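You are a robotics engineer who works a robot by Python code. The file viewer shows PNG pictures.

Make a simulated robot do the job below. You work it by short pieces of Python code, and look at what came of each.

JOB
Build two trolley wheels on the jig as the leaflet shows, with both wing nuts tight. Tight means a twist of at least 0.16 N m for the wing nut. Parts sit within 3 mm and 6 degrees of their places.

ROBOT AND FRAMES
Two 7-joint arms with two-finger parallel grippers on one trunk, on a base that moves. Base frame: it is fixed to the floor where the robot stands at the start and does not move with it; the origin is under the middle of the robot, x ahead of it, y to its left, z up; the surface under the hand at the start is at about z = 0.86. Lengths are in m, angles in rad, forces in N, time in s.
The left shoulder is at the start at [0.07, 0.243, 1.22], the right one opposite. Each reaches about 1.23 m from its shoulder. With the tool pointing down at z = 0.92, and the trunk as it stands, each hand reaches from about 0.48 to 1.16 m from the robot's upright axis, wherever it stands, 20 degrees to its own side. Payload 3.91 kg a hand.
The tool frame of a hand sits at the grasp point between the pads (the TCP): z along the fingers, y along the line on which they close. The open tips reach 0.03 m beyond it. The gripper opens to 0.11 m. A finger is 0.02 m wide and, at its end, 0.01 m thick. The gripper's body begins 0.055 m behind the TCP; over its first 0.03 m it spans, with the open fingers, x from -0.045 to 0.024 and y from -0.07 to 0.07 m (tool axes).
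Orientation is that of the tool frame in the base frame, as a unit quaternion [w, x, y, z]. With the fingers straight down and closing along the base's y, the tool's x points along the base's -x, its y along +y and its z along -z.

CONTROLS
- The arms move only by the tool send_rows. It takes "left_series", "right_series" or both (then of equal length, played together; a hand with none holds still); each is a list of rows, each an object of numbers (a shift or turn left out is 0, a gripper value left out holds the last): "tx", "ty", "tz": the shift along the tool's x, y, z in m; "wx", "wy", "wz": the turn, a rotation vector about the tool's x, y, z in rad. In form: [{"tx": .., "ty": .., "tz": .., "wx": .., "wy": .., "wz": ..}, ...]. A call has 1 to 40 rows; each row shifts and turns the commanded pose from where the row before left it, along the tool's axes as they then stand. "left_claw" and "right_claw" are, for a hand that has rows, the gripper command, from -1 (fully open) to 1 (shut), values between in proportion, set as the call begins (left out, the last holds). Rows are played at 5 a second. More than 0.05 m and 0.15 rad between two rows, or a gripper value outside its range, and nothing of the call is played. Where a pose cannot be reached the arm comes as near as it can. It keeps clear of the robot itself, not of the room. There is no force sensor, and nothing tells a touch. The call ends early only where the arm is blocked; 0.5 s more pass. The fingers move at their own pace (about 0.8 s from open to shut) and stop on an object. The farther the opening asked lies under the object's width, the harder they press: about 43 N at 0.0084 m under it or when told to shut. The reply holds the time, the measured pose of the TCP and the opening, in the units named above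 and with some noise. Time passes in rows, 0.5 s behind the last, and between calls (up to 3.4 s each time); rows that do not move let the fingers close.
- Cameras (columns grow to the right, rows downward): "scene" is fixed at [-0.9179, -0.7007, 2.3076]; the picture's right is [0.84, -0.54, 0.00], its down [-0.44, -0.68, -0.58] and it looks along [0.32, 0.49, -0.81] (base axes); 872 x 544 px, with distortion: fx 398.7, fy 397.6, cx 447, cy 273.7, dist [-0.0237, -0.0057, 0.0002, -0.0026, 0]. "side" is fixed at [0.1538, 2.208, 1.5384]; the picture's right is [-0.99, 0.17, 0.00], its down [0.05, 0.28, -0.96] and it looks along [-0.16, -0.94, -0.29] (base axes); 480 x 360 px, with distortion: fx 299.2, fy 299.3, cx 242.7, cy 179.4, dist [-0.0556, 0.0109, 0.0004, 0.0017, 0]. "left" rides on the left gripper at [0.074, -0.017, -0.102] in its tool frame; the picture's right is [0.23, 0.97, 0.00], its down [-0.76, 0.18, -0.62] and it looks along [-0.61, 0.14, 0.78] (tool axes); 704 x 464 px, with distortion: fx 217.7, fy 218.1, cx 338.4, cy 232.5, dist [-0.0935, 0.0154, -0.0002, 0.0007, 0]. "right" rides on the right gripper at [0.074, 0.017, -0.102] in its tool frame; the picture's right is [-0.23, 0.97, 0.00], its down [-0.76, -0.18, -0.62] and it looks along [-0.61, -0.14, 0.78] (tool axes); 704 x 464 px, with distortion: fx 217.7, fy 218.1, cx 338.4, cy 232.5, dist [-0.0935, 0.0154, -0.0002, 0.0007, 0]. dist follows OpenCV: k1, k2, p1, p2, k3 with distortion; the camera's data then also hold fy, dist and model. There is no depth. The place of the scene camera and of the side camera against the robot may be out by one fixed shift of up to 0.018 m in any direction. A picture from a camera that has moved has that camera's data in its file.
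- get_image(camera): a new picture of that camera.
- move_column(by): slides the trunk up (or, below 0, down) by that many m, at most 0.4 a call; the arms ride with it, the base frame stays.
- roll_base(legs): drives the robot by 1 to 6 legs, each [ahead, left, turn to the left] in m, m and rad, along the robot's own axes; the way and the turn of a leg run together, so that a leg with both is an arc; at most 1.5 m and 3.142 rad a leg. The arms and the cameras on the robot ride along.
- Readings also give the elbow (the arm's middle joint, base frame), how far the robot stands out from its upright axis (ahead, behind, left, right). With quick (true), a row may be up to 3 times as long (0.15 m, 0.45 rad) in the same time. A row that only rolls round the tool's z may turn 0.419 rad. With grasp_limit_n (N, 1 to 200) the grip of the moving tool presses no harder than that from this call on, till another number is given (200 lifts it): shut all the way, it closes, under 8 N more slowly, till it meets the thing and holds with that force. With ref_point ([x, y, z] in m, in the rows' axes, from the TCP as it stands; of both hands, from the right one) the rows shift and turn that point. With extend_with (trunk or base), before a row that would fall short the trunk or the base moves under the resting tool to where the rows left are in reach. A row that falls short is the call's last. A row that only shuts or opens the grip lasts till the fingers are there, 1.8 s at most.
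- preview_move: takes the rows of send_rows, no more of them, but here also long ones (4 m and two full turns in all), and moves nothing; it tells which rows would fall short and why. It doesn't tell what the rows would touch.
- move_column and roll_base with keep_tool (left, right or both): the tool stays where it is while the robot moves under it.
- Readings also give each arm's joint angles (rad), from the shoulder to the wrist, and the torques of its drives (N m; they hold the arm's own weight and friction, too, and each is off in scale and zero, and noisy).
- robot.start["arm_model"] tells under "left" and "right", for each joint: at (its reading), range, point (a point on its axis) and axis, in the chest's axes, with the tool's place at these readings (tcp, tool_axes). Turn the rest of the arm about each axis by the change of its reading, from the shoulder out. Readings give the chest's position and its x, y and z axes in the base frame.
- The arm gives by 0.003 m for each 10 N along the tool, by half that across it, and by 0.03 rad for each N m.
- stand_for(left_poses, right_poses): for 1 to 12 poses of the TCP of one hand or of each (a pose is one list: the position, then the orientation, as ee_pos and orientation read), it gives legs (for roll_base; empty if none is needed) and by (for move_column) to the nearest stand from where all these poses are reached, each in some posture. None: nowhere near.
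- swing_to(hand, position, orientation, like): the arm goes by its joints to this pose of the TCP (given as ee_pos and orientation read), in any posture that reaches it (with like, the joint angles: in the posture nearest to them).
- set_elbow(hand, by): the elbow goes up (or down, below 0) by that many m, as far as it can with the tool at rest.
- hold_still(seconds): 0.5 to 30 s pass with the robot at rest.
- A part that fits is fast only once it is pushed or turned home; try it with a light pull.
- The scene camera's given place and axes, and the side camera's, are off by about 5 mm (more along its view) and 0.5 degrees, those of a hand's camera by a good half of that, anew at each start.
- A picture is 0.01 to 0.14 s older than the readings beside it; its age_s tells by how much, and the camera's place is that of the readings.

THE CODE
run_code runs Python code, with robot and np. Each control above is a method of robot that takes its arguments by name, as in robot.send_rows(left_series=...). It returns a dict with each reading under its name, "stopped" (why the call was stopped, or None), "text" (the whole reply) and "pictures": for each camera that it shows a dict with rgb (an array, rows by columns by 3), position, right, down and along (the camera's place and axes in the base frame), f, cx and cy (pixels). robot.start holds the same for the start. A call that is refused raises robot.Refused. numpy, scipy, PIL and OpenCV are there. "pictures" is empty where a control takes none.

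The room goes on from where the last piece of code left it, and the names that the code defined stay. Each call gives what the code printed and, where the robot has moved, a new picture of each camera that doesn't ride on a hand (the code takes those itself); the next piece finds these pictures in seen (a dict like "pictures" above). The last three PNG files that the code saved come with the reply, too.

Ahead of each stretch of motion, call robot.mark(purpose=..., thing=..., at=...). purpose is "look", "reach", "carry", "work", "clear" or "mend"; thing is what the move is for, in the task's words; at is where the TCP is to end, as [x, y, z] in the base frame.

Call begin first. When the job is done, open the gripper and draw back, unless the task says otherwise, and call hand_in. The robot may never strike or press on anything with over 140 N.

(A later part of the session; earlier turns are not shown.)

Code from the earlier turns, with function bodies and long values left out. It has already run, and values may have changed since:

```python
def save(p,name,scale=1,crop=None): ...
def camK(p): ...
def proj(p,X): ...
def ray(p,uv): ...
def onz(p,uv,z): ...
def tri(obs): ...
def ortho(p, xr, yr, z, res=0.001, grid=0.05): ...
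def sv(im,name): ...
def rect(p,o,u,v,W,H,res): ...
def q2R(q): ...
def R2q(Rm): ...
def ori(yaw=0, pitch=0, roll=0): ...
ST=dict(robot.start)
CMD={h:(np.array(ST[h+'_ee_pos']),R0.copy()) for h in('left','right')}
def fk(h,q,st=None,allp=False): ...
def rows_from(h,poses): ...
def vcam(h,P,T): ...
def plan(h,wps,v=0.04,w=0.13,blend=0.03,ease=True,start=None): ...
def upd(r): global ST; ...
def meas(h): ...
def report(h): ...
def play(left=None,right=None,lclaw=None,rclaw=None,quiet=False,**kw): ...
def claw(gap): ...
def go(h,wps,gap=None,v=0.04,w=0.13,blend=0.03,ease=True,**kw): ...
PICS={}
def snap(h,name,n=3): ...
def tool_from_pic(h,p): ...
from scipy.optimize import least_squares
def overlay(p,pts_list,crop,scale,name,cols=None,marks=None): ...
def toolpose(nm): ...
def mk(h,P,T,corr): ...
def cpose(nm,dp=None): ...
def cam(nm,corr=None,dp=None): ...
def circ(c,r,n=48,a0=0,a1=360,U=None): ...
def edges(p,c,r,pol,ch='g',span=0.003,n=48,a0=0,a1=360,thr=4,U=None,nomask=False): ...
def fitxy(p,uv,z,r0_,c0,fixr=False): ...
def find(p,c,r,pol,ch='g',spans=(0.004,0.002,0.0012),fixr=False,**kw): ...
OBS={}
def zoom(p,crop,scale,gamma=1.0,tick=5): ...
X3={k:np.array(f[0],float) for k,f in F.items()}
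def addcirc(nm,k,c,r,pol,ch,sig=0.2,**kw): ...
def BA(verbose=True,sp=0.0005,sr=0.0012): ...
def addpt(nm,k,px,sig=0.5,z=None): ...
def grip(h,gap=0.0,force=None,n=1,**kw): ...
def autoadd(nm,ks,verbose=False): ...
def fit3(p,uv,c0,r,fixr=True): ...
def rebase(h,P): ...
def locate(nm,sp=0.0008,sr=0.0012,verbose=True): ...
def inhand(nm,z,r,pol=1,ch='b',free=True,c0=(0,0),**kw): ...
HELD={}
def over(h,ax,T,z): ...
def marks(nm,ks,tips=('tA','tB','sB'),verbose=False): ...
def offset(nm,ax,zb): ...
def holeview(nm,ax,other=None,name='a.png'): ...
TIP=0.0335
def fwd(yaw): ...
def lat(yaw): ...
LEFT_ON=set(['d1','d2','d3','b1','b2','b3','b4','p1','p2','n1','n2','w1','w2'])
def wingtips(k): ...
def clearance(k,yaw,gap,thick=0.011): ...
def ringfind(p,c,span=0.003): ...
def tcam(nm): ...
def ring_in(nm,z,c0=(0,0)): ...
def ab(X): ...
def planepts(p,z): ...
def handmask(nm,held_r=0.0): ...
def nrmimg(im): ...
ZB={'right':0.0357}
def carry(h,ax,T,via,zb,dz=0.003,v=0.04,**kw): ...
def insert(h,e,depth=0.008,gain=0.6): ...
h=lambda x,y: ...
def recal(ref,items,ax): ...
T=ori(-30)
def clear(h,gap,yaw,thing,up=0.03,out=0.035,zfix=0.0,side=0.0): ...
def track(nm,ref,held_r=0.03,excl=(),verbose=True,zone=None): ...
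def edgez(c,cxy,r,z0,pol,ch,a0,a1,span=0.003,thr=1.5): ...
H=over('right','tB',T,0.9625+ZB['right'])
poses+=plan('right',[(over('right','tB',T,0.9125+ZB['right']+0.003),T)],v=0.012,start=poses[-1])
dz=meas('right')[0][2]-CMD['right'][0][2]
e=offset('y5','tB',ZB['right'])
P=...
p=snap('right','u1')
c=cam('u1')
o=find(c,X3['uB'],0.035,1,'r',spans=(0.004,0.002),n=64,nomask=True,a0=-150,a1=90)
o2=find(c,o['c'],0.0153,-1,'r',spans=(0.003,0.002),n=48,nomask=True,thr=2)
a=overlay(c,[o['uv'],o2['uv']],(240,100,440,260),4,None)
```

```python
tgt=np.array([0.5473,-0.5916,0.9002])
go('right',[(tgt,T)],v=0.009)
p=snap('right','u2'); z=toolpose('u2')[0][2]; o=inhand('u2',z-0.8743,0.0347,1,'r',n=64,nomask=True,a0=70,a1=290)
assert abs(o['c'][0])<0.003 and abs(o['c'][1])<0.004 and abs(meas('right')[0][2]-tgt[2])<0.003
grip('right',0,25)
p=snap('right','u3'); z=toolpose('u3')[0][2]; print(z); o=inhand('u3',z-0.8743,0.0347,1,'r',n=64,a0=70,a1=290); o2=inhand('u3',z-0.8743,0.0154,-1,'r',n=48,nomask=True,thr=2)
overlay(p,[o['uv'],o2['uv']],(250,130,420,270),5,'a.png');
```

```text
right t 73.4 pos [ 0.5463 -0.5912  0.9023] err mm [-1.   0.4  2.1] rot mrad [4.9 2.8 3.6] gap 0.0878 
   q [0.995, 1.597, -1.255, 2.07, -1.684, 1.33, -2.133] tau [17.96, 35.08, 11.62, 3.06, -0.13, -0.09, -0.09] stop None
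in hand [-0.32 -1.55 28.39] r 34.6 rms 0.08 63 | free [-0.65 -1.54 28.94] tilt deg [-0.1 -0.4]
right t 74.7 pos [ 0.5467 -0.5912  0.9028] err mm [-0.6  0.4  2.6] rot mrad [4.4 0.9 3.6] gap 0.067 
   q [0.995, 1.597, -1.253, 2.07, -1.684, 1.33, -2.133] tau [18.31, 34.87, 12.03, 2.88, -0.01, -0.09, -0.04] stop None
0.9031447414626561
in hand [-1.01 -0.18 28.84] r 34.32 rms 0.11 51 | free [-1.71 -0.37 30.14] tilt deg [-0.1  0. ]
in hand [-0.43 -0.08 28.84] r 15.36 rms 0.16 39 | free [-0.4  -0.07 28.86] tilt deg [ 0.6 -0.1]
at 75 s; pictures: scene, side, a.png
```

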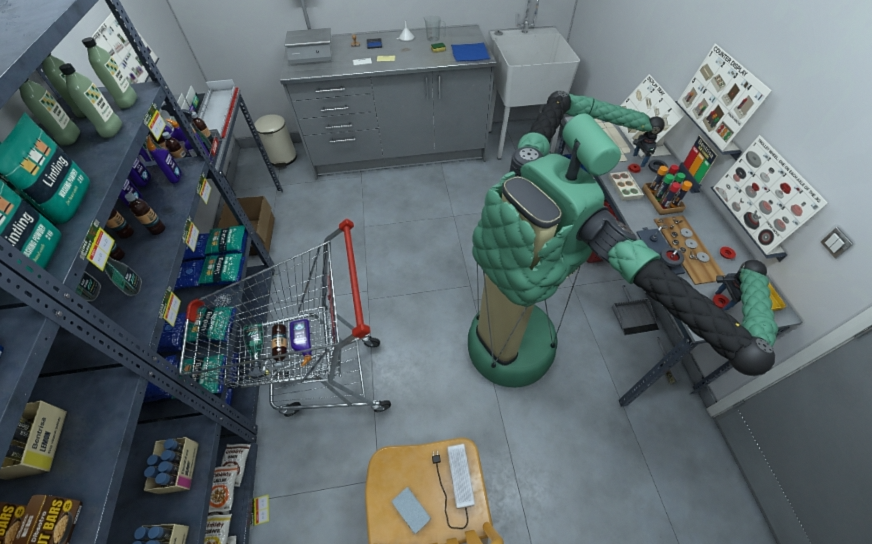

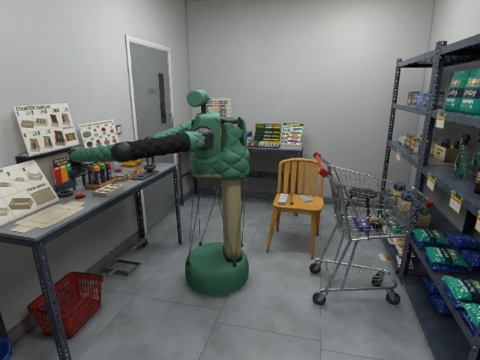

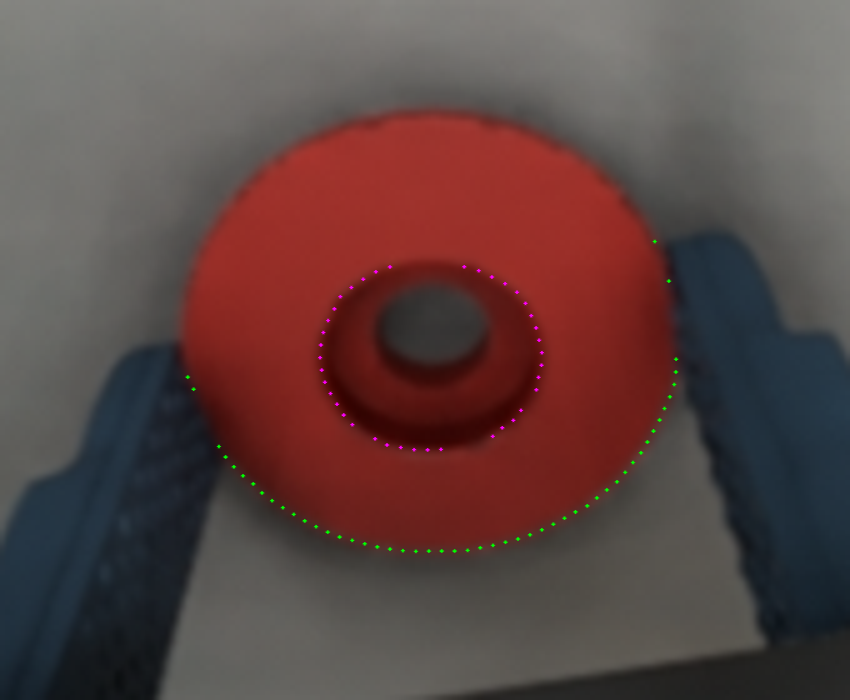

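```python
HELD['right']=np.array([-0.0005,-0.0002,0.0288]); ZB['right']=0.0448
def carry_over(h,ax,T,via,zb,zstop,v=0.04):
    H=over(h,ax,T,X3[ax][2]+zb)
    poses=plan(h,list(via)+[(H+[0,0,0.028],T),(H+[0,0,0.008],T)],v=v,blend=[0.05]*len(via)+[0.02])
    poses+=[(H+[0,0,0.002],T)]
    poses+=plan(h,[(over(h,ax,T,zstop+zb),T)],v=0.011,start=poses[-1])
    return play(**{h:poses})
robot.mark(purpose='carry',thing='upper hub half into the right tyre',at=[0.521,-0.327,0.9575])
P=CMD['right'][0]
carry_over('right','tB',T,[(P+[0,0.02,0.115],T)],ZB['right'],0.9245)
EXB=[('tB',0.052,0.895,0.925)]
p=snap('right','u4'); track('u4','y4',0.037,excl=EXB); e=offset('u4','tB',ZB['right'])
o2=inhand('u4',0.0288,0.0154,-1,'r',n=48,nomask=True,thr=2)
c=cam('u4'); overlay(c,[proj(c,circ([*X3['tB'][:2],0.922],0.0467)),proj(c,circ(X3['tB'],0.004,24)),proj(c,circ([*X3['tB'][:2],0.921],0.008,24))],(230,110,440,280),5,'a.png');
```

```text
right t 78.5 pos [ 0.5235 -0.3268  0.9707] err mm [ 2.5 -0.5  1.4] rot mrad [2.4 1.4 1.6] gap 0.067 
   q [1.208, 1.286, -1.285, 2.389, -1.693, 1.595, -1.532] tau [25.25, 17.53, 10.98, 2.81, -0.01, -0.12, -0.1] stop None
u4 tracked 26 inl 15 med px 0.53 dp [-1.   0.  -1.  -1.3 -1.8  0.2] -> [ 0.5228 -0.3272  0.9702]
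part bottom minus axle tip, mm [  1.82  -0.78 -37.03]
in hand [-0.59 -0.2  28.8 ] r 15.45 rms 0.15 40 | free [-0.61 -0.2  28.75] tilt deg [-0.9 -0.9]
at 78 s; pictures: scene, side, a.png
```

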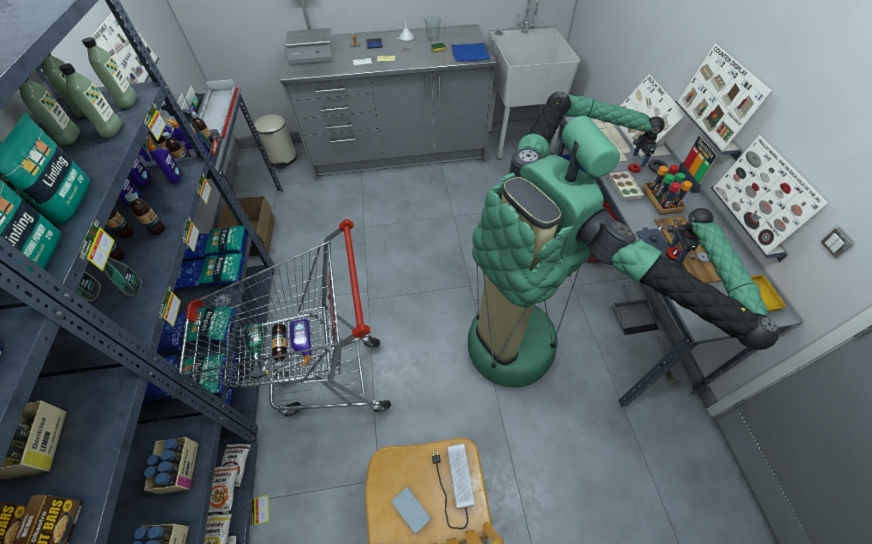

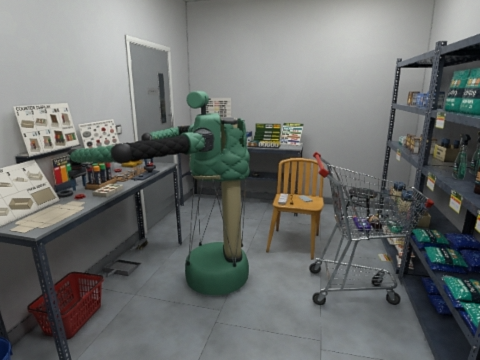

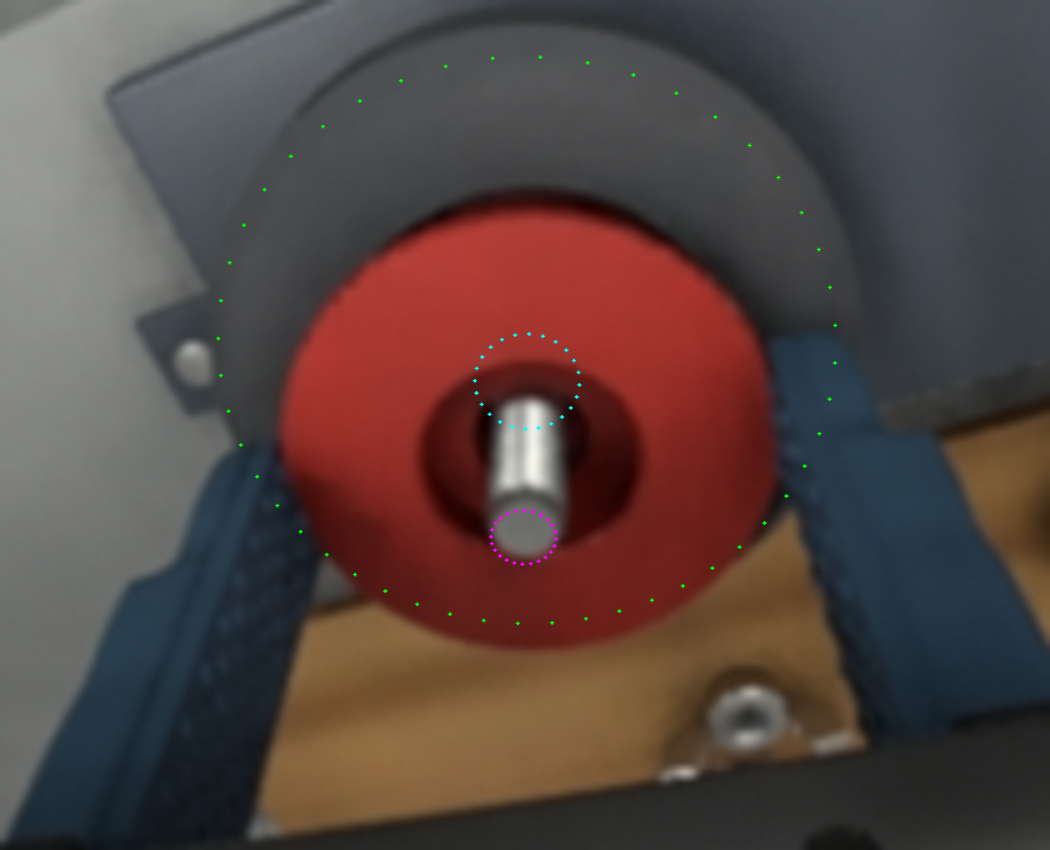

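```python
def tipoff(nm,ax,zb):
    c=cam(nm); o=find(c,X3[ax],0.004,1,'b',spans=(0.002,0.0012,0.0008),n=32,nomask=True,thr=2,fixr=True)
    P,T_=cpose(nm); hc=HELD[PICS[nm]['hand']]; B=P+T_@np.array([hc[0],hc[1],zb]); e=B-o['c']
    print('by the tip: offset mm',np.round(e*1e3,2),'n',o['n'],'rms',round(o['rms']*1e3,2)); OBS[nm,'tip']=o['uv']; return e
e2=tipoff('u4','tB',ZB['right'])
e=(e+e2)/2
P=CMD['right'][0]-0.8*np.array([e[0],e[1],0])
play(right=[(P-[0,0,dz_],T) for dz_ in(0.0,0.0015,0.004,0.008)])
dz=meas('right')[0][2]-CMD['right'][0][2]
p=snap('right','u5'); track('u5','u4',0.037,excl=EXB); e=offset('u5','tB',ZB['right']); e2=tipoff('u5','tB',ZB['right'])
o2=inhand('u5',0.0288,0.0154,-1,'r',n=48,nomask=True,thr=2)
sv(zoom(p,(230,110,440,280),5,tick=0),'a.png')
```

```text
by the tip: offset mm [  2.55  -1.8  -37.03] n 30 rms 0.06
right t 79.5 pos [ 0.5202 -0.3263  0.9618] err mm [ 0.9 -1.   0.5] rot mrad [2.4 1.4 1.6] gap 0.067 
   q [1.194, 1.283, -1.292, 2.393, -1.709, 1.587, -1.527] tau [25.78, 17.03, 10.19, 3.74, 0.0, -0.25, 0.02] stop None
u5 tracked 29 inl 25 med px 0.28 dp [ 0.6  0.1 -0.  -0.2  0.1  1.1] -> [ 0.5208 -0.325   0.9617]
part bottom minus axle tip, mm [ -0.42   1.49 -45.55]
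by the tip: offset mm [ -0.19   0.36 -45.55] n 30 rms 0.04
in hand [-0.66 -0.12 28.8 ] r 15.53 rms 0.11 37 | free [ 0.16  0.08 27.44] tilt deg [0.6 0.2]
at 80 s; pictures: scene, side, a.png
```

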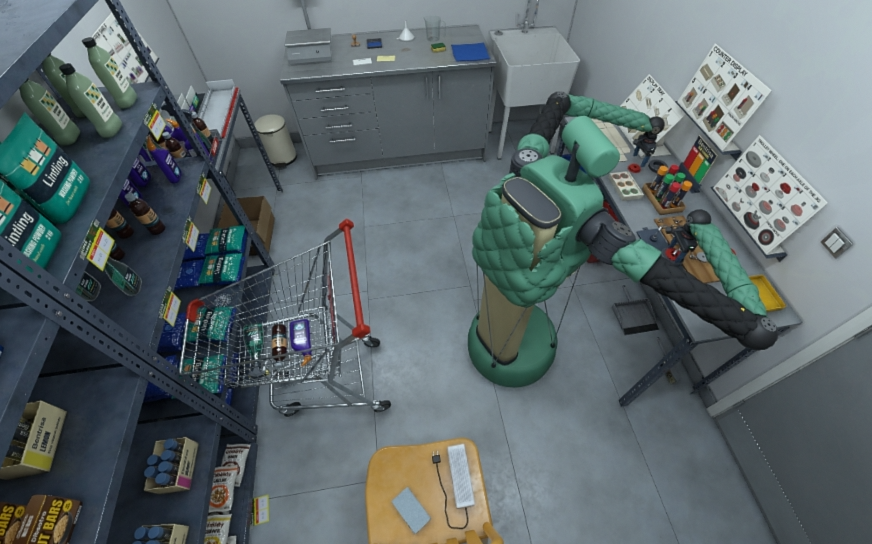

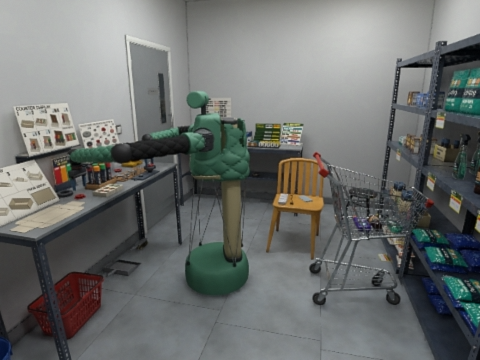

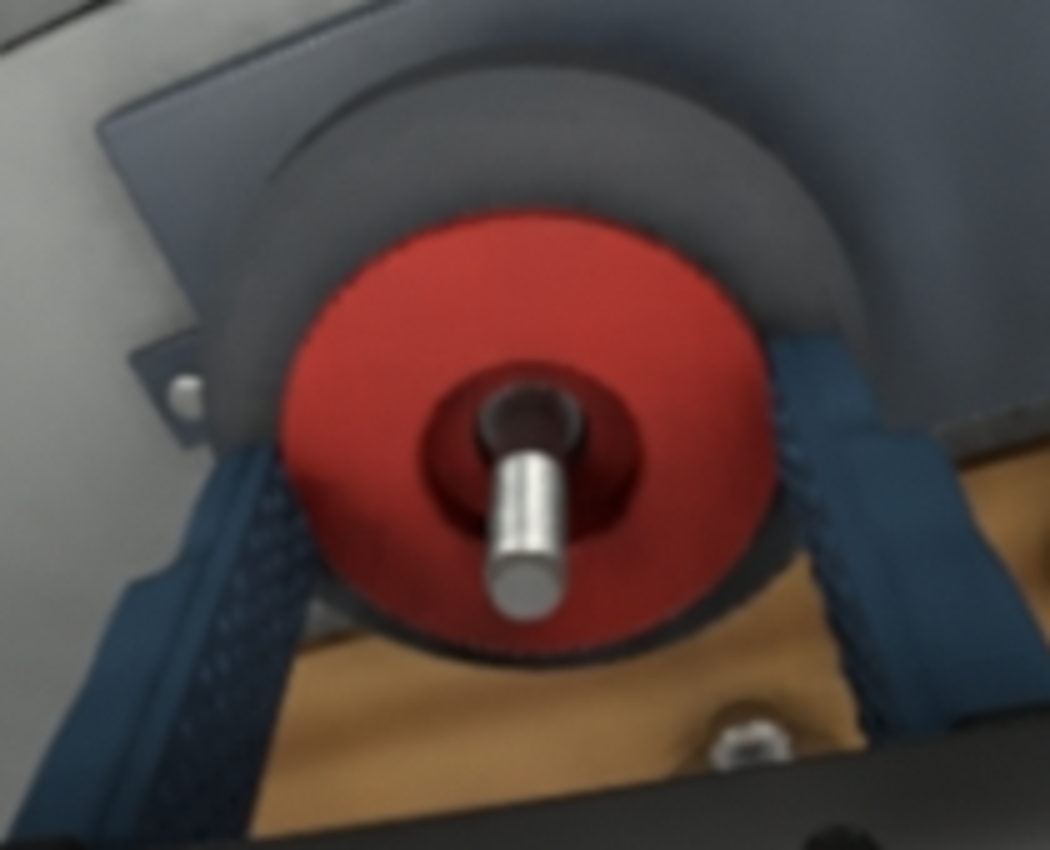

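```python
P=CMD['right'][0]
play(right=[(np.array([P[0]+0.0002,P[1]-0.0002,z]),T) for z in(0.958,0.9555,0.9538)])
p=snap('right','u6'); print(toolpose('u6')[0]); o2=inhand('u6',0.0288,0.0154,-1,'r',n=48,nomask=True,thr=2)
sv(zoom(p,(230,110,440,280),4,tick=0),'a.png')
for k in('b1','b2','b3'): print(k,[(y,int(1e3*clearance(k,y,0.042)[0])) for y in range(-110,31,10)])
```

```text
right t 80.3 pos [ 0.5195 -0.3255  0.9576] err mm [ 0.  -0.   3.8] rot mrad [ 3.9 -1.   1.6] gap 0.067 
   q [1.187, 1.285, -1.295, 2.391, -1.719, 1.58, -1.529] tau [22.06, 18.28, 8.38, 2.56, -0.2, -0.01, -0.11] stop None
[ 0.51976786 -0.32491197  0.95819014]
in hand [-0.6  -0.13 28.8 ] r 15.46 rms 0.09 34 | free [-0.23 -0.05 28.21] tilt deg [0.5 0.2]
b1 [(-110, 4), (-100, 3), (-90, 3), (-80, 5), (-70, 3), (-60, 2), (-50, 3), (-40, 3), (-30, 2), (-20, 3), (-10, 4), (0, 8), (10, 11), (20, 10), (30, 7)]
b2 [(-110, 11), (-100, 12), (-90, 11), (-80, 6), (-70, 3), (-60, 2), (-50, 3), (-40, 2), (-30, 0), (-20, 1), (-10, 2), (0, 1), (10, 1), (20, 4), (30, 8)]
b3 [(-110, 6), (-100, 6), (-90, 7), (-80, 6), (-70, 6), (-60, 7), (-50, 6), (-40, 2), (-30, 0), (-20, 1), (-10, 1), (0, -2), (10, -2), (20, -2), (30, -2)]
at 80 s; pictures: scene, side, a.png
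```

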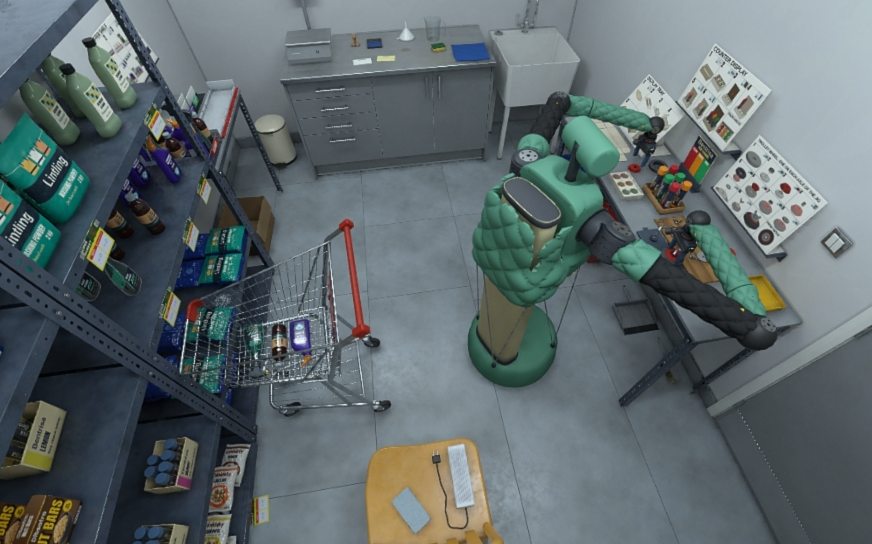

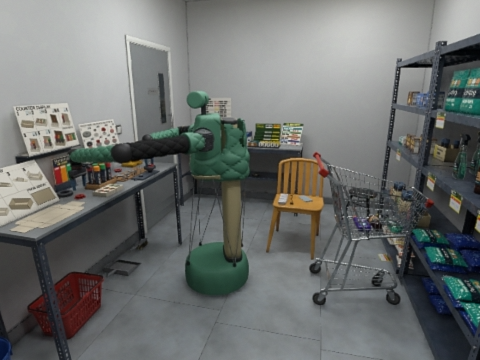

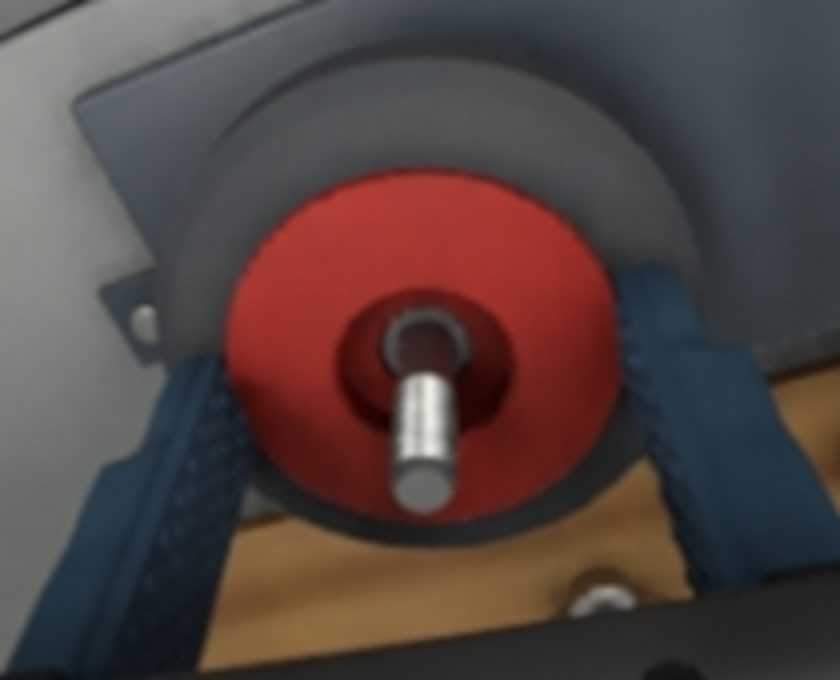

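```python
clear('right',0.08,-30,'upper hub half on the right wheel',up=0.025,out=0.04,zfix=0.003)
p=snap('right','u7'); c=cam('u7'); o=find(c,[*X3['tB'][:2],0.929],0.0345,1,'r',n=72,spans=(0.003,0.002)); print(o['c'],o['r'],o['n'],fit3(c,o['uv'],o['c'],0.0346))
def reach(k,yaw,gap,zlook=0.925,via=(),zg=0.9,thing='',v=0.03,h='right'):
    T_=ori(yaw); robot.mark(purpose='reach',thing=thing,at=[*X3[k][:2],zg])
    go(h,list(via)+[((*X3[k][:2],zlook+0.03),T_),((*X3[k][:2],zlook),T_)],gap=gap,v=v,blend=[0.04]*len(via)+[0.025])
reach('b3',-60,0.042,zg=0.903,thing='second bearing')
p=snap('right','b3a'); c=cam('b3a'); o=ringfind(c,X3['b3']); print(toolpose('b3a')[0],np.round((o['c']-X3['b3'])*1e3,2),o['r'],o['rms'],o['n'])
a=overlay(c,[o['uv']],(200,80,480,260),3,None); sv(np.hstack([zoom(PICS['u7'],(200,30,480,210),3,tick=0),a]),'a.png')
```

```text
right t 81.9 pos [ 0.5563 -0.3459  0.9836] err mm [ 2.2 -0.4  1.8] rot mrad [4.9 2.8 3.6] gap 0.0802 
   q [1.218, 1.279, -1.255, 2.314, -1.663, 1.614, -1.602] tau [26.77, 17.75, 10.5, 2.85, -0.16, -0.08, -0.1] stop None
[ 0.52169468 -0.32586466  0.929     ] 0.03471416444858334 72 (array([ 0.52163409, -0.32575435,  0.92956803,  0.00227023, -0.00158945]), np.float64(5.2745853920142954e-05))
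right t 83.6 pos [ 0.6436 -0.3141  0.9287] err mm [1.9 0.3 3.7] rot mrad [-0.7  2.7 -2.8] gap 0.044 
   q [1.166, 1.103, -1.288, 2.119, -1.773, 1.592, -1.105] tau [34.6, 16.93, 12.29, 5.08, 0.0, -0.26, -0.13] stop None
[ 0.6433359  -0.31327843  0.9289103 ] [0.17 0.03 0.  ] 0.012122641711670637 5.2362126224084005e-05 48
at 84 s; pictures: scene, side, a.png
```

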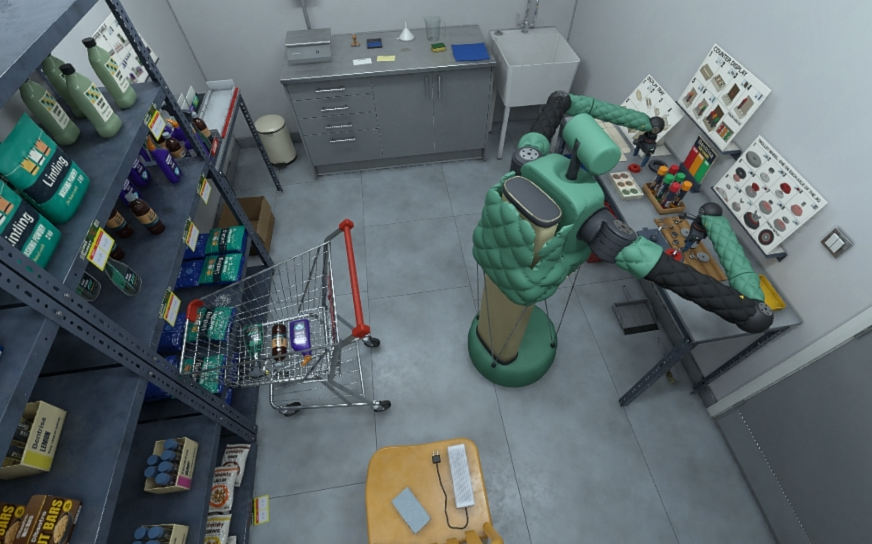

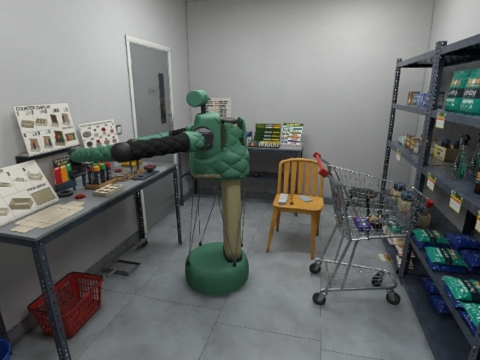

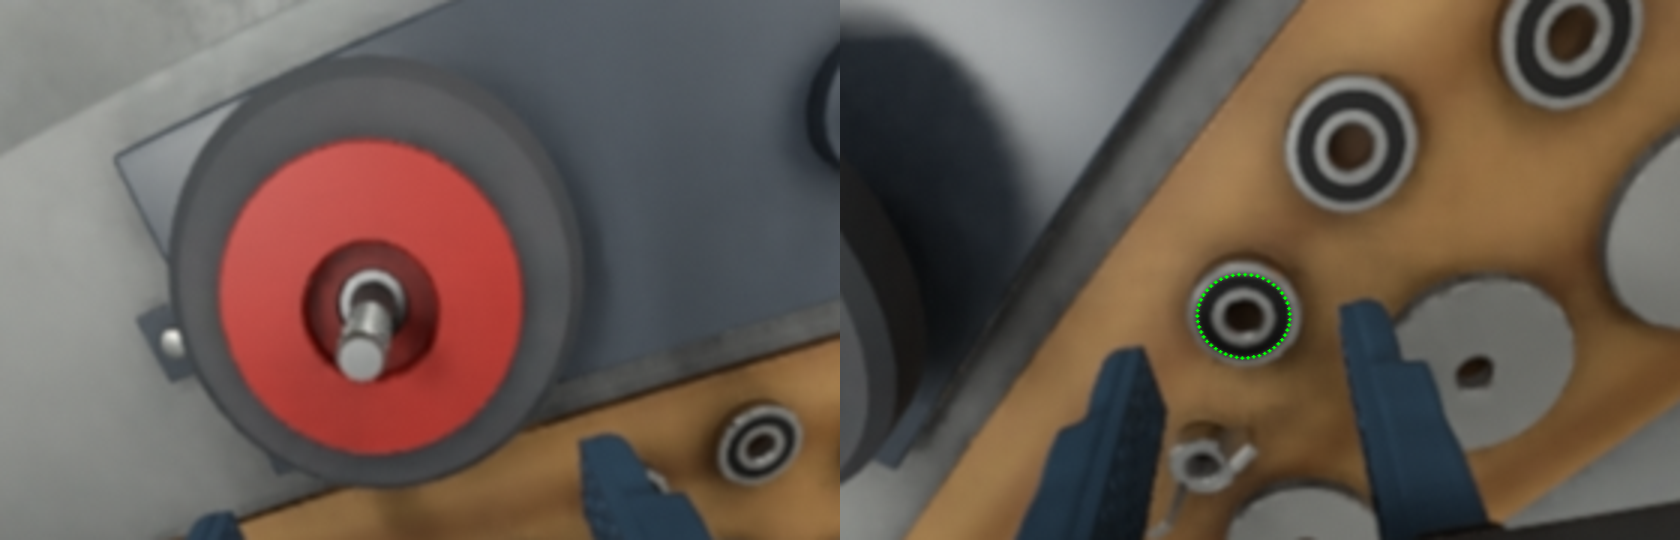

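```python
rebase('right',CMD['right'][0]+[0.0006,0,0.0012])
def pick_bearing(k,yaw,zg,h='right'):
    tgt=np.array([*X3[k][:2],zg]); go(h,[(tgt,ori(yaw))],v=0.009)
    snap(h,k+'b'); z=toolpose(k+'b')[0][2]; o=ring_in(k+'b',z-0.8746)
    assert abs(o['c'][0])<0.003 and abs(o['c'][1])<0.004 and abs(meas(h)[0][2]-zg)<0.0025 and o['rms']<0.0002
    grip(h,0,20)
    snap(h,k+'c'); z=(toolpose(k+'c')[0][2]+z)/2-0.8746; o=ring_in(k+'c',z)
    assert abs(ST[h+'_finger_gap']-0.029)<0.002 and abs(o['c'][1])<0.001
    HELD[h]=o['c']; ZB[h]=z+0.010; LEFT_ON.discard(k)
pick_bearing('b3',-60,0.9028)
robot.mark(purpose='carry',thing='second bearing onto the right axle',at=[0.521,-0.327,0.963])
P=CMD['right'][0]; T=ori(-30)
carry('right','tB',T,[(P+[0,0,0.085],ori(-55))],ZB['right'])
p=snap('right','b3d'); ring_in('b3d',HELD['right'][2]); track('b3d','h2',0.018,excl=EXB); e=offset('b3d','tB',ZB['right']); holeview('b3d','tB')
```

```text
right t 84.8 pos [ 0.6421 -0.314   0.9036] err mm [0.4 0.4 0.8] rot mrad [ 0.3  4.5 -2.8] gap 0.0416 
   q [1.134, 1.1, -1.304, 2.11, -1.805, 1.562, -1.108] tau [35.04, 19.79, 12.07, 5.82, 0.03, -0.12, -0.13] stop None
ring in hand [-1.45 -1.1  29.38] r 12.21 rms 0.07 48 | free [-0.77 -0.91 28.23] tilt [1.  0.5]
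right t 86.2 pos [ 0.642  -0.3145  0.9026] err mm [ 0.3 -0.1 -0.2] rot mrad [ 1.   1.7 -2.8] gap 0.0283 
   q [1.134, 1.103, -1.302, 2.11, -1.806, 1.559, -1.11] tau [32.59, 19.15, 11.05, 6.07, 0.11, -0.07, -0.02] stop None
ring in hand [-0.69 -0.21 29.04] r 12.13 rms 0.06 48 | free [-0.59 -0.2  28.9 ] tilt [0.7 0.5]
right t 88.4 pos [ 0.5195 -0.326   1.0041] err mm [-1.4  0.2 -0.4] rot mrad [-3.9  1.   3.6] gap 0.0283 
   q [1.232, 1.286, -1.239, 2.402, -1.641, 1.644, -1.522] tau [25.24, 14.86, 11.13, 2.0, -0.07, -0.14, -0.09] stop None
ring in hand [-0.71 -0.22 29.04] r 12.16 rms 0.06 48 | free [-0.39 -0.14 28.51] tilt [0.8 0.6]
b3d tracked 35 inl 33 med px 0.19 dp [ 0.1 -1.  -0.3 -0.3 -0.2  1.2] -> [ 0.5191 -0.3274  1.005 ]
part bottom minus axle tip, mm [-1.82 -1.34  3.48]
at 88 s; pictures: scene, side, a.png
```

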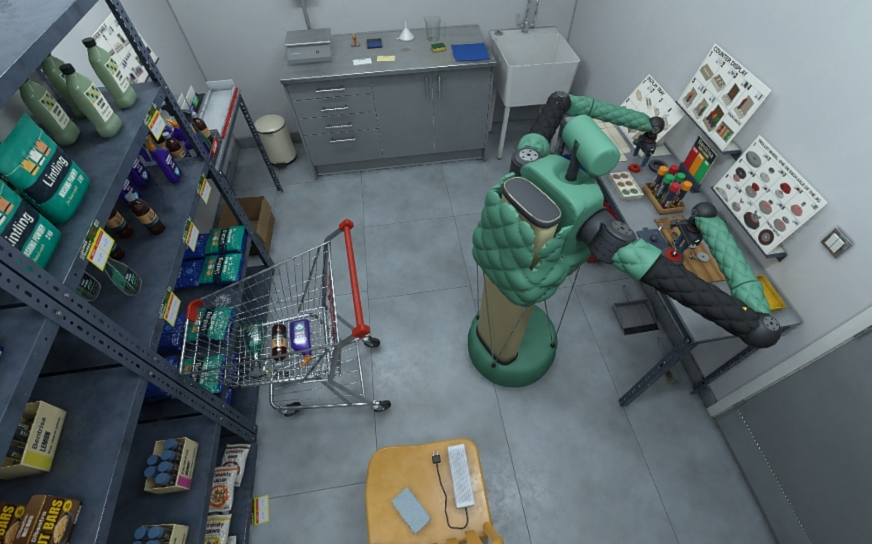

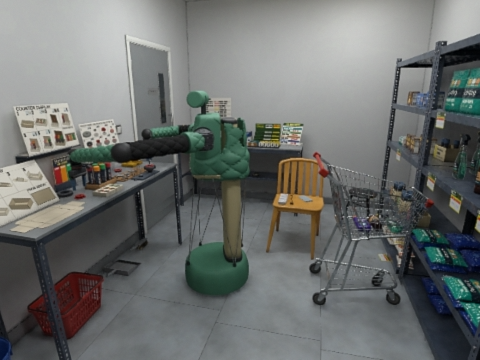

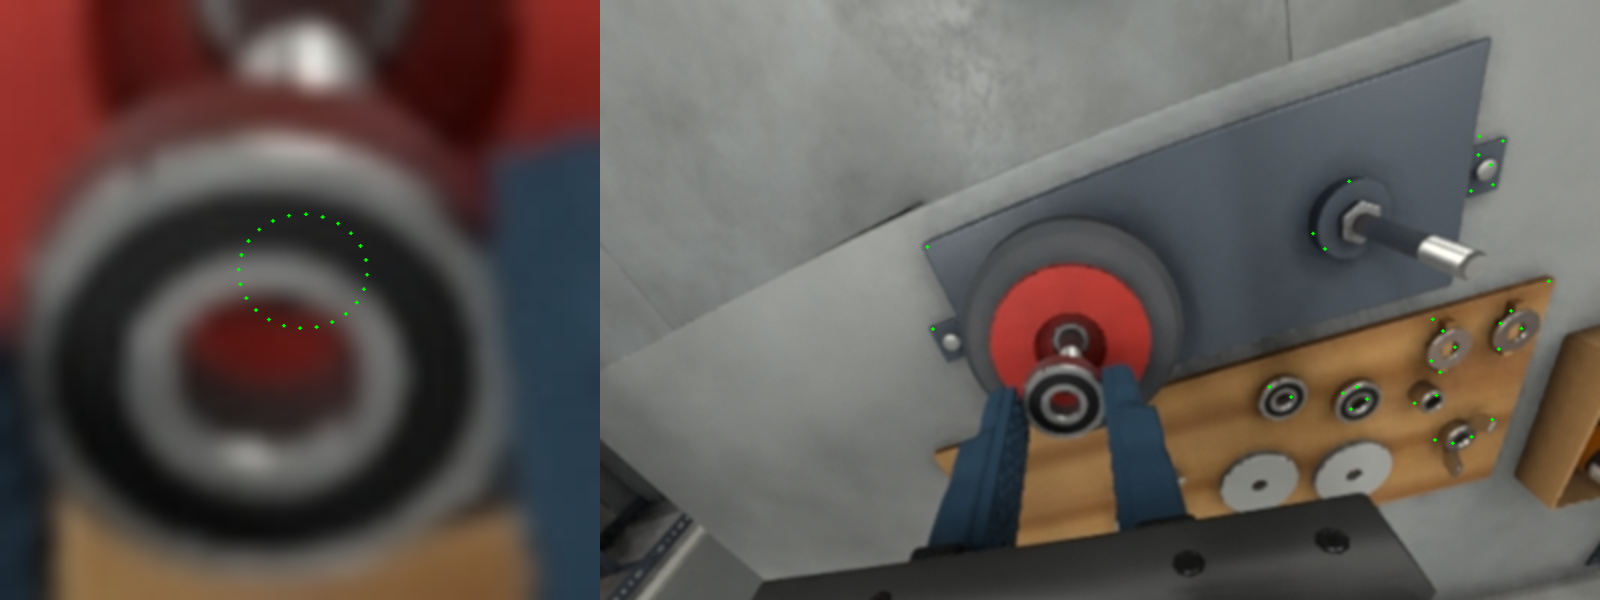

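```python
def thread_on(h,nm,ref,ax,e,hr,excl,depth=0.0085,refine=1.3e-3):
    if np.hypot(e[0],e[1])>refine:
        P,T_=CMD[h]; play(**{h:[(P-0.8*np.array([e[0],e[1],0]),T_)]},quiet=True)
        snap(h,nm+'x'); track(nm+'x',ref,hr,excl=excl); e=offset(nm+'x',ax,ZB[h])
        assert np.hypot(e[0],e[1])<0.0018
    insert(h,e,depth)
    dz=meas(h)[0][2]-CMD[h][0][2]
    snap(h,nm); track(nm,ref,hr,excl=excl); e=offset(nm,ax,ZB[h])
    return e,dz
e,dz=thread_on('right','b3e','h2','tB',e,0.018,EXB)
o=ring_in('b3e',HELD['right'][2]); a=zoom(PICS['b3e'],(295,150,375,230),7,tick=0)
if dz<0.0022 and e[2]<-0.003 and np.abs(o['c']-HELD['right']).max()<0.0004:
    P=CMD['right'][0]-0.5*np.array([e[0],e[1],0])
    go('right',[((P[0],P[1],0.929+TIP+0.0003),T)],v=0.009)
    p=snap('right','b3f'); print(toolpose('b3f')[0]); a=np.hstack([a,zoom(p,(295,150,375,230),7,tick=0)])
sv(a,'a.png')
```

```text
b3ex tracked 29 inl 28 med px 0.21 dp [-0.3 -1.1 -0.  -0.6 -0.5  1.2] -> [ 0.5216 -0.3266  1.0042]
part bottom minus axle tip, mm [ 0.7  -0.49  2.7 ]
right t 89.9 pos [ 0.5231 -0.327   0.9966] err mm [ 1.2 -2.1  0.6] rot mrad [-3.3  3.   3.6] gap 0.0283 
   q [1.22, 1.279, -1.246, 2.395, -1.655, 1.637, -1.524] tau [25.27, 17.66, 10.41, 1.8, -0.16, -0.29, -0.13] stop None
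b3e tracked 37 inl 35 med px 0.15 dp [-0.3 -0.3  0.1 -0.4  0.3  1.1] -> [ 0.522  -0.3265  0.9972]
part bottom minus axle tip, mm [ 0.98 -0.41 -4.31]
ring in hand [-0.69 -0.18 29.04] r 11.94 rms 0.33 43 | free [-0.7  -0.2  28.93] tilt [5.9 1.3]
right t 91.4 pos [ 0.5221 -0.3257  0.962 ] err mm [ 0.7 -1.  -0.8] rot mrad [-8.8 -1.8 -0.3] gap 0.027 
   q [1.173, 1.274, -1.272, 2.393, -1.726, 1.602, -1.52] tau [25.58, 11.28, 10.12, 6.31, 0.62, -1.55, -0.2] stop None
[ 0.52220761 -0.32522868  0.96370959]
at 91 s; pictures: scene, side, a.png
```

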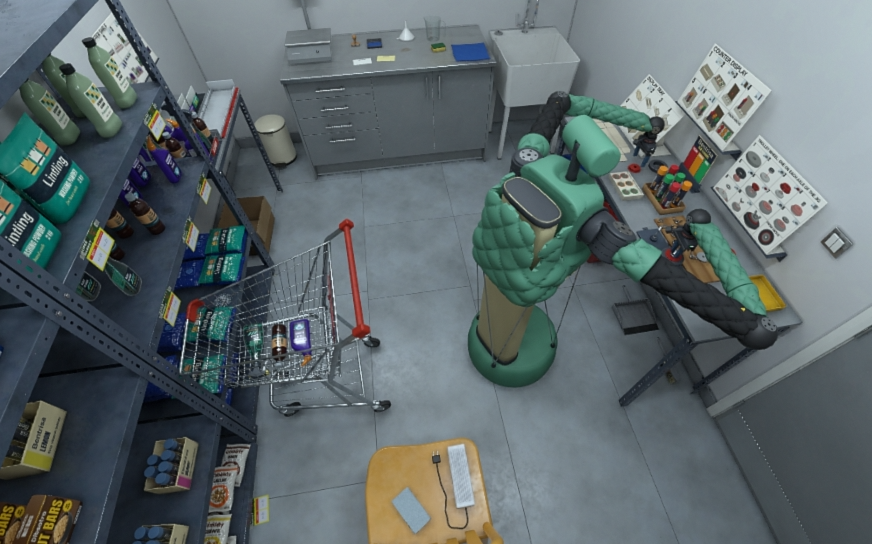

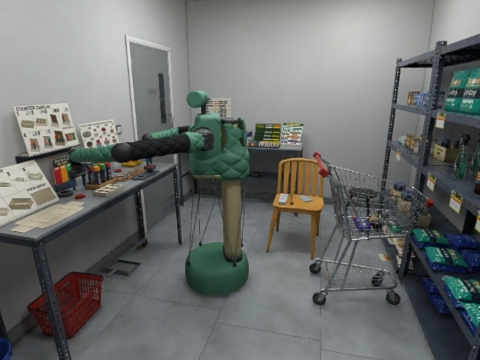

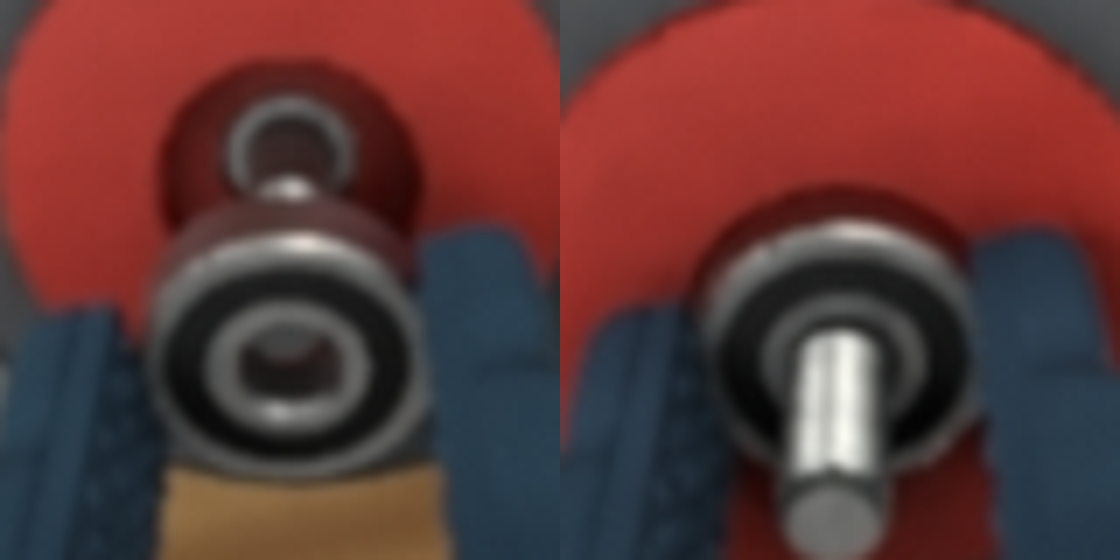

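```python
clear('right',0.045,-30,'second bearing in the right wheel',up=0.02,out=0.04)
p=snap('right','b3g'); track('b3g','u7',0.0,excl=EXB); c=cam('b3g')
o=find(c,[*X3['tB'][:2],0.931],0.0122,-1,'g',spans=(0.002,0.0012),n=64,nomask=True,a0=20,a1=280); print(o['c'],o['r'],o['rms'],o['n'],fit3(c,o['uv'],o['c'],0.01217))
o2=find(c,[*X3['tB'][:2],0.929],0.0345,1,'r',n=72,spans=(0.003,0.002)); print(o2['c'],o2['r'])
overlay(c,[o['uv']],(260,70,400,190),7,'a.png');
```

```text
right t 93.5 pos [ 0.5561 -0.3445  0.9837] err mm [0.  0.2 0.9] rot mrad [ 2.4  1.4 -0.3] gap 0.045 
   q [1.199, 1.274, -1.25, 2.313, -1.679, 1.611, -1.6] tau [26.93, 17.26, 10.57, 2.65, -0.06, -0.13, -0.08] stop None
b3g tracked 33 inl 31 med px 0.13 dp [ 1.   0.5 -0.5 -1.2  0.7  0.8] -> [ 0.5569 -0.3439  0.9839]
[ 0.5215349  -0.32549154  0.931     ] 0.012029747456115706 3.819718079153909e-05 61 (array([ 0.52178788, -0.32592687,  0.92902066,  0.00383883,  0.00508762]), np.float64(3.769568219192597e-05))
[ 0.52161853 -0.32564322  0.929     ] 0.03472984705493487
at 93 s; pictures: scene, side, a.png
```

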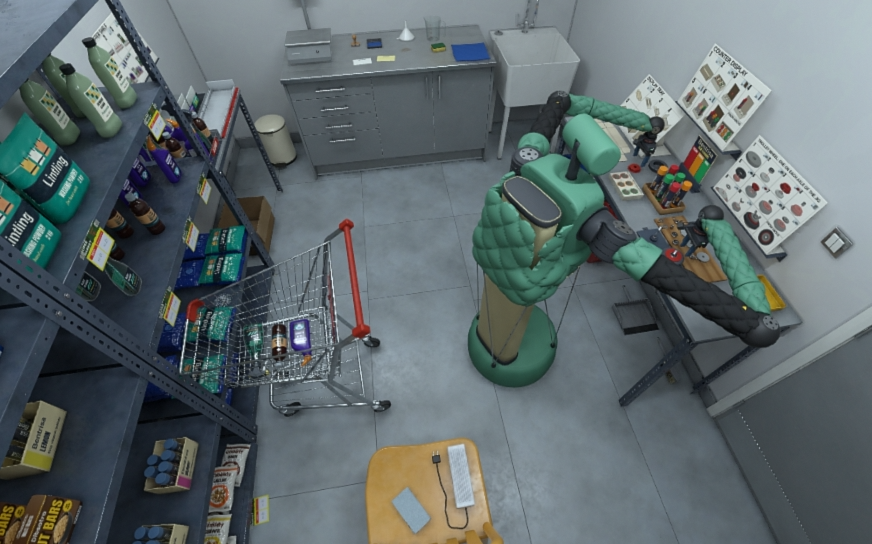

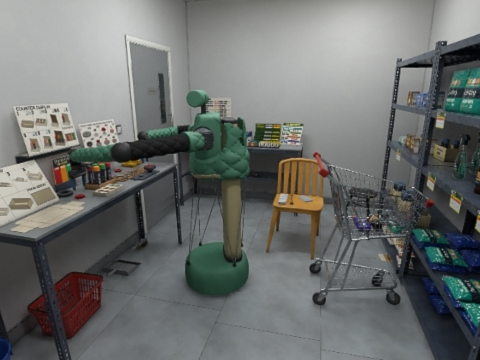

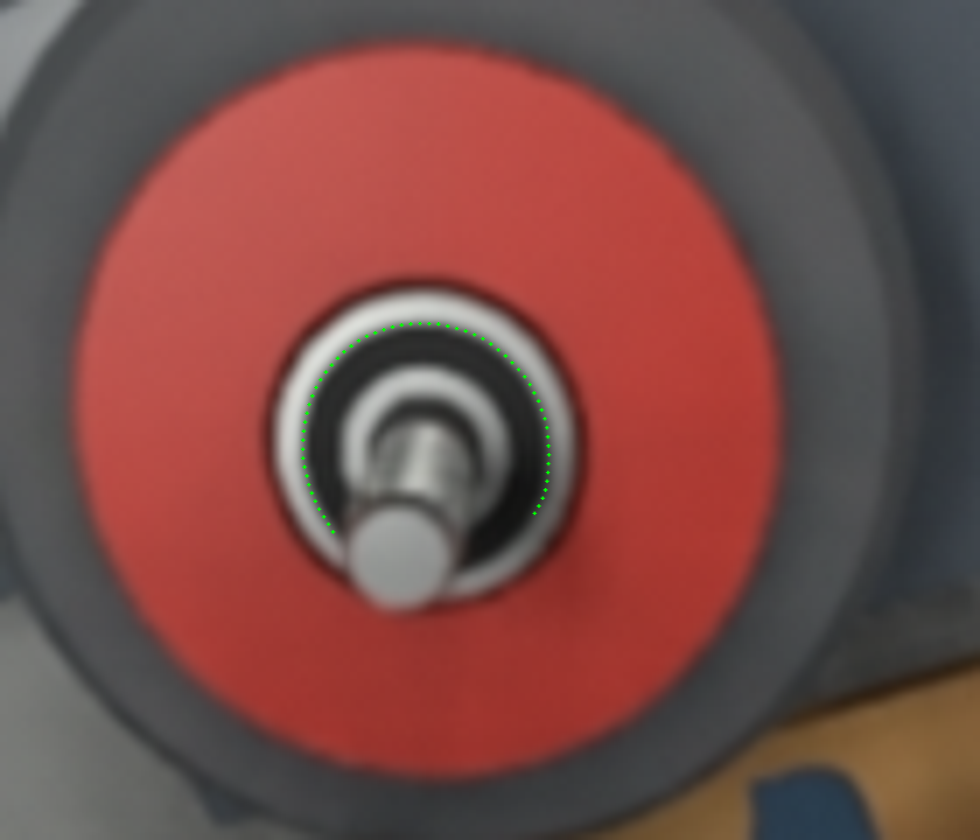

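```python
print(clearance('d3',-30,0.07))
reach('d3',-30,0.071,zlook=0.922,zg=0.8995,thing='second disc')
def look_disc(k,nm):
    p=snap('right',nm); c=cam(nm); o=find(c,X3[k],0.028,1,'b',spans=(0.004,0.002,0.0015)); d=o['c']-X3[k]
    print(toolpose(nm)[0],'disc off',np.round(d*1e3,2),o['r'],o['rms'],o['n']); overlay(c,[o['uv']],(200,80,480,260),3,'a.png')
    assert np.linalg.norm(d)<0.003 and o['n']>30 and o['rms']<0.0003
def pick_disc(k,yaw,zg,h='right'):
    tgt=np.array([*X3[k][:2],zg]); go(h,[(tgt,ori(yaw))],v=0.009)
    snap(h,k+'b'); z=toolpose(k+'b')[0][2]; o=inhand(k+'b',z-0.8728,0.028)
    assert abs(o['c'][0])<0.003 and abs(o['c'][1])<0.004 and abs(meas(h)[0][2]-zg)<0.0025 and o['rms']<0.0003
    grip(h,0,25)
    snap(h,k+'c'); z=(toolpose(k+'c')[0][2]+z)/2-0.8728; o=inhand(k+'c',z,0.028)
    z=(z+o['f3'][0][2])/2; o=inhand(k+'c',z,0.028)
    assert abs(ST[h+'_finger_gap']-0.054)<0.002 and abs(o['c'][1])<0.001
    HELD[h]=o['c']; ZB[h]=z+0.0075; LEFT_ON.discard(k)
look_disc('d3','d3a')
pick_disc('d3',-30,0.8995)
robot.mark(purpose='carry',thing='second disc onto the right axle',at=[0.521,-0.327,0.965])
P=CMD['right'][0]
carry('right','tB',T,[(P+[-0.01,0.005,0.095],T)],ZB['right'])
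EXB=[('tB',0.052,0.895,0.94)]
p=snap('right','d3d'); inhand('d3d',HELD['right'][2],0.0055,-1,spans=(0.002,0.0015,0.001),n=36); track('d3d','h2',0.03,excl=EXB); e=offset('d3d','tB',ZB['right']); holeview('d3d','tB','b.png')
```

```text
(np.float64(0.010187410040816521), 'd2')
right t 95.2 pos [ 0.6888 -0.3973  0.9218] err mm [ 1.2 -3.2 -0.2] rot mrad [ 4.9  2.8 -0.3] gap 0.071 
   q [1.18, 1.164, -1.29, 1.977, -1.744, 1.55, -1.826] tau [35.14, 18.01, 12.88, 3.57, -0.11, -0.11, -0.19] stop None
[ 0.68854602 -0.39640673  0.92216918] disc off [ 0.77 -0.71  0.  ] 0.027855053647098525 8.99784027715305e-05 39
right t 96.3 pos [ 0.6897 -0.3952  0.9002] err mm [ 2.1 -1.1  0.7] rot mrad [ 4.9  2.8 -0.3] gap 0.071 
   q [1.154, 1.157, -1.3, 1.969, -1.768, 1.522, -1.827] tau [33.91, 19.75, 12.68, 4.39, -0.02, -0.1, -0.1] stop None
in hand [ 0.6   0.14 27.8 ] r 28.08 rms 0.16 66 | free [ 0.45  0.08 28.24] tilt deg [-1.1 -0.1]
right t 97.5 pos [ 0.6892 -0.3956  0.8997] err mm [ 1.6 -1.5  0.2] rot mrad [2.4 1.4 1.6] gap 0.0546 
   q [1.154, 1.157, -1.3, 1.969, -1.77, 1.522, -1.826] tau [33.54, 20.22, 11.19, 3.68, -0.1, -0.11, -0.14] stop None
in hand [ 0.4  -0.3  27.56] r 27.95 rms 0.12 54 | free [-1.000e-02 -4.300e-01  2.843e+01] tilt deg [-0.8 -0.2]
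in hand [ 0.15 -0.37 28.  ] r 28.05 rms 0.13 54 | free [-1.000e-02 -4.300e-01  2.843e+01] tilt deg [-0.8 -0.2]
right t 99.9 pos [ 0.5222 -0.327   1.0015] err mm [ 0.5 -0.5  0.6] rot mrad [ 3.9 -1.  -0.3] gap 0.0546 
   q [1.203, 1.283, -1.227, 2.396, -1.655, 1.634, -1.525] tau [25.92, 17.48, 9.86, 3.28, -0.05, -0.07, -0.18] stop None
in hand [-1.0e-02 -5.5e-01  2.8e+01] r 5.43 rms 0.09 32 | free [-1.38 -0.92 30.39] tilt deg [ 0.  -2.7]
d3d tracked 34 inl 31 med px 0.13 dp [-0.9  0.1  0.   0.3 -0.3  0.6] -> [ 0.5214 -0.3264  1.0023]
part bottom minus axle tip, mm [-0.33  0.24  4.33]
at 100 s; pictures: scene, side, a.png
```

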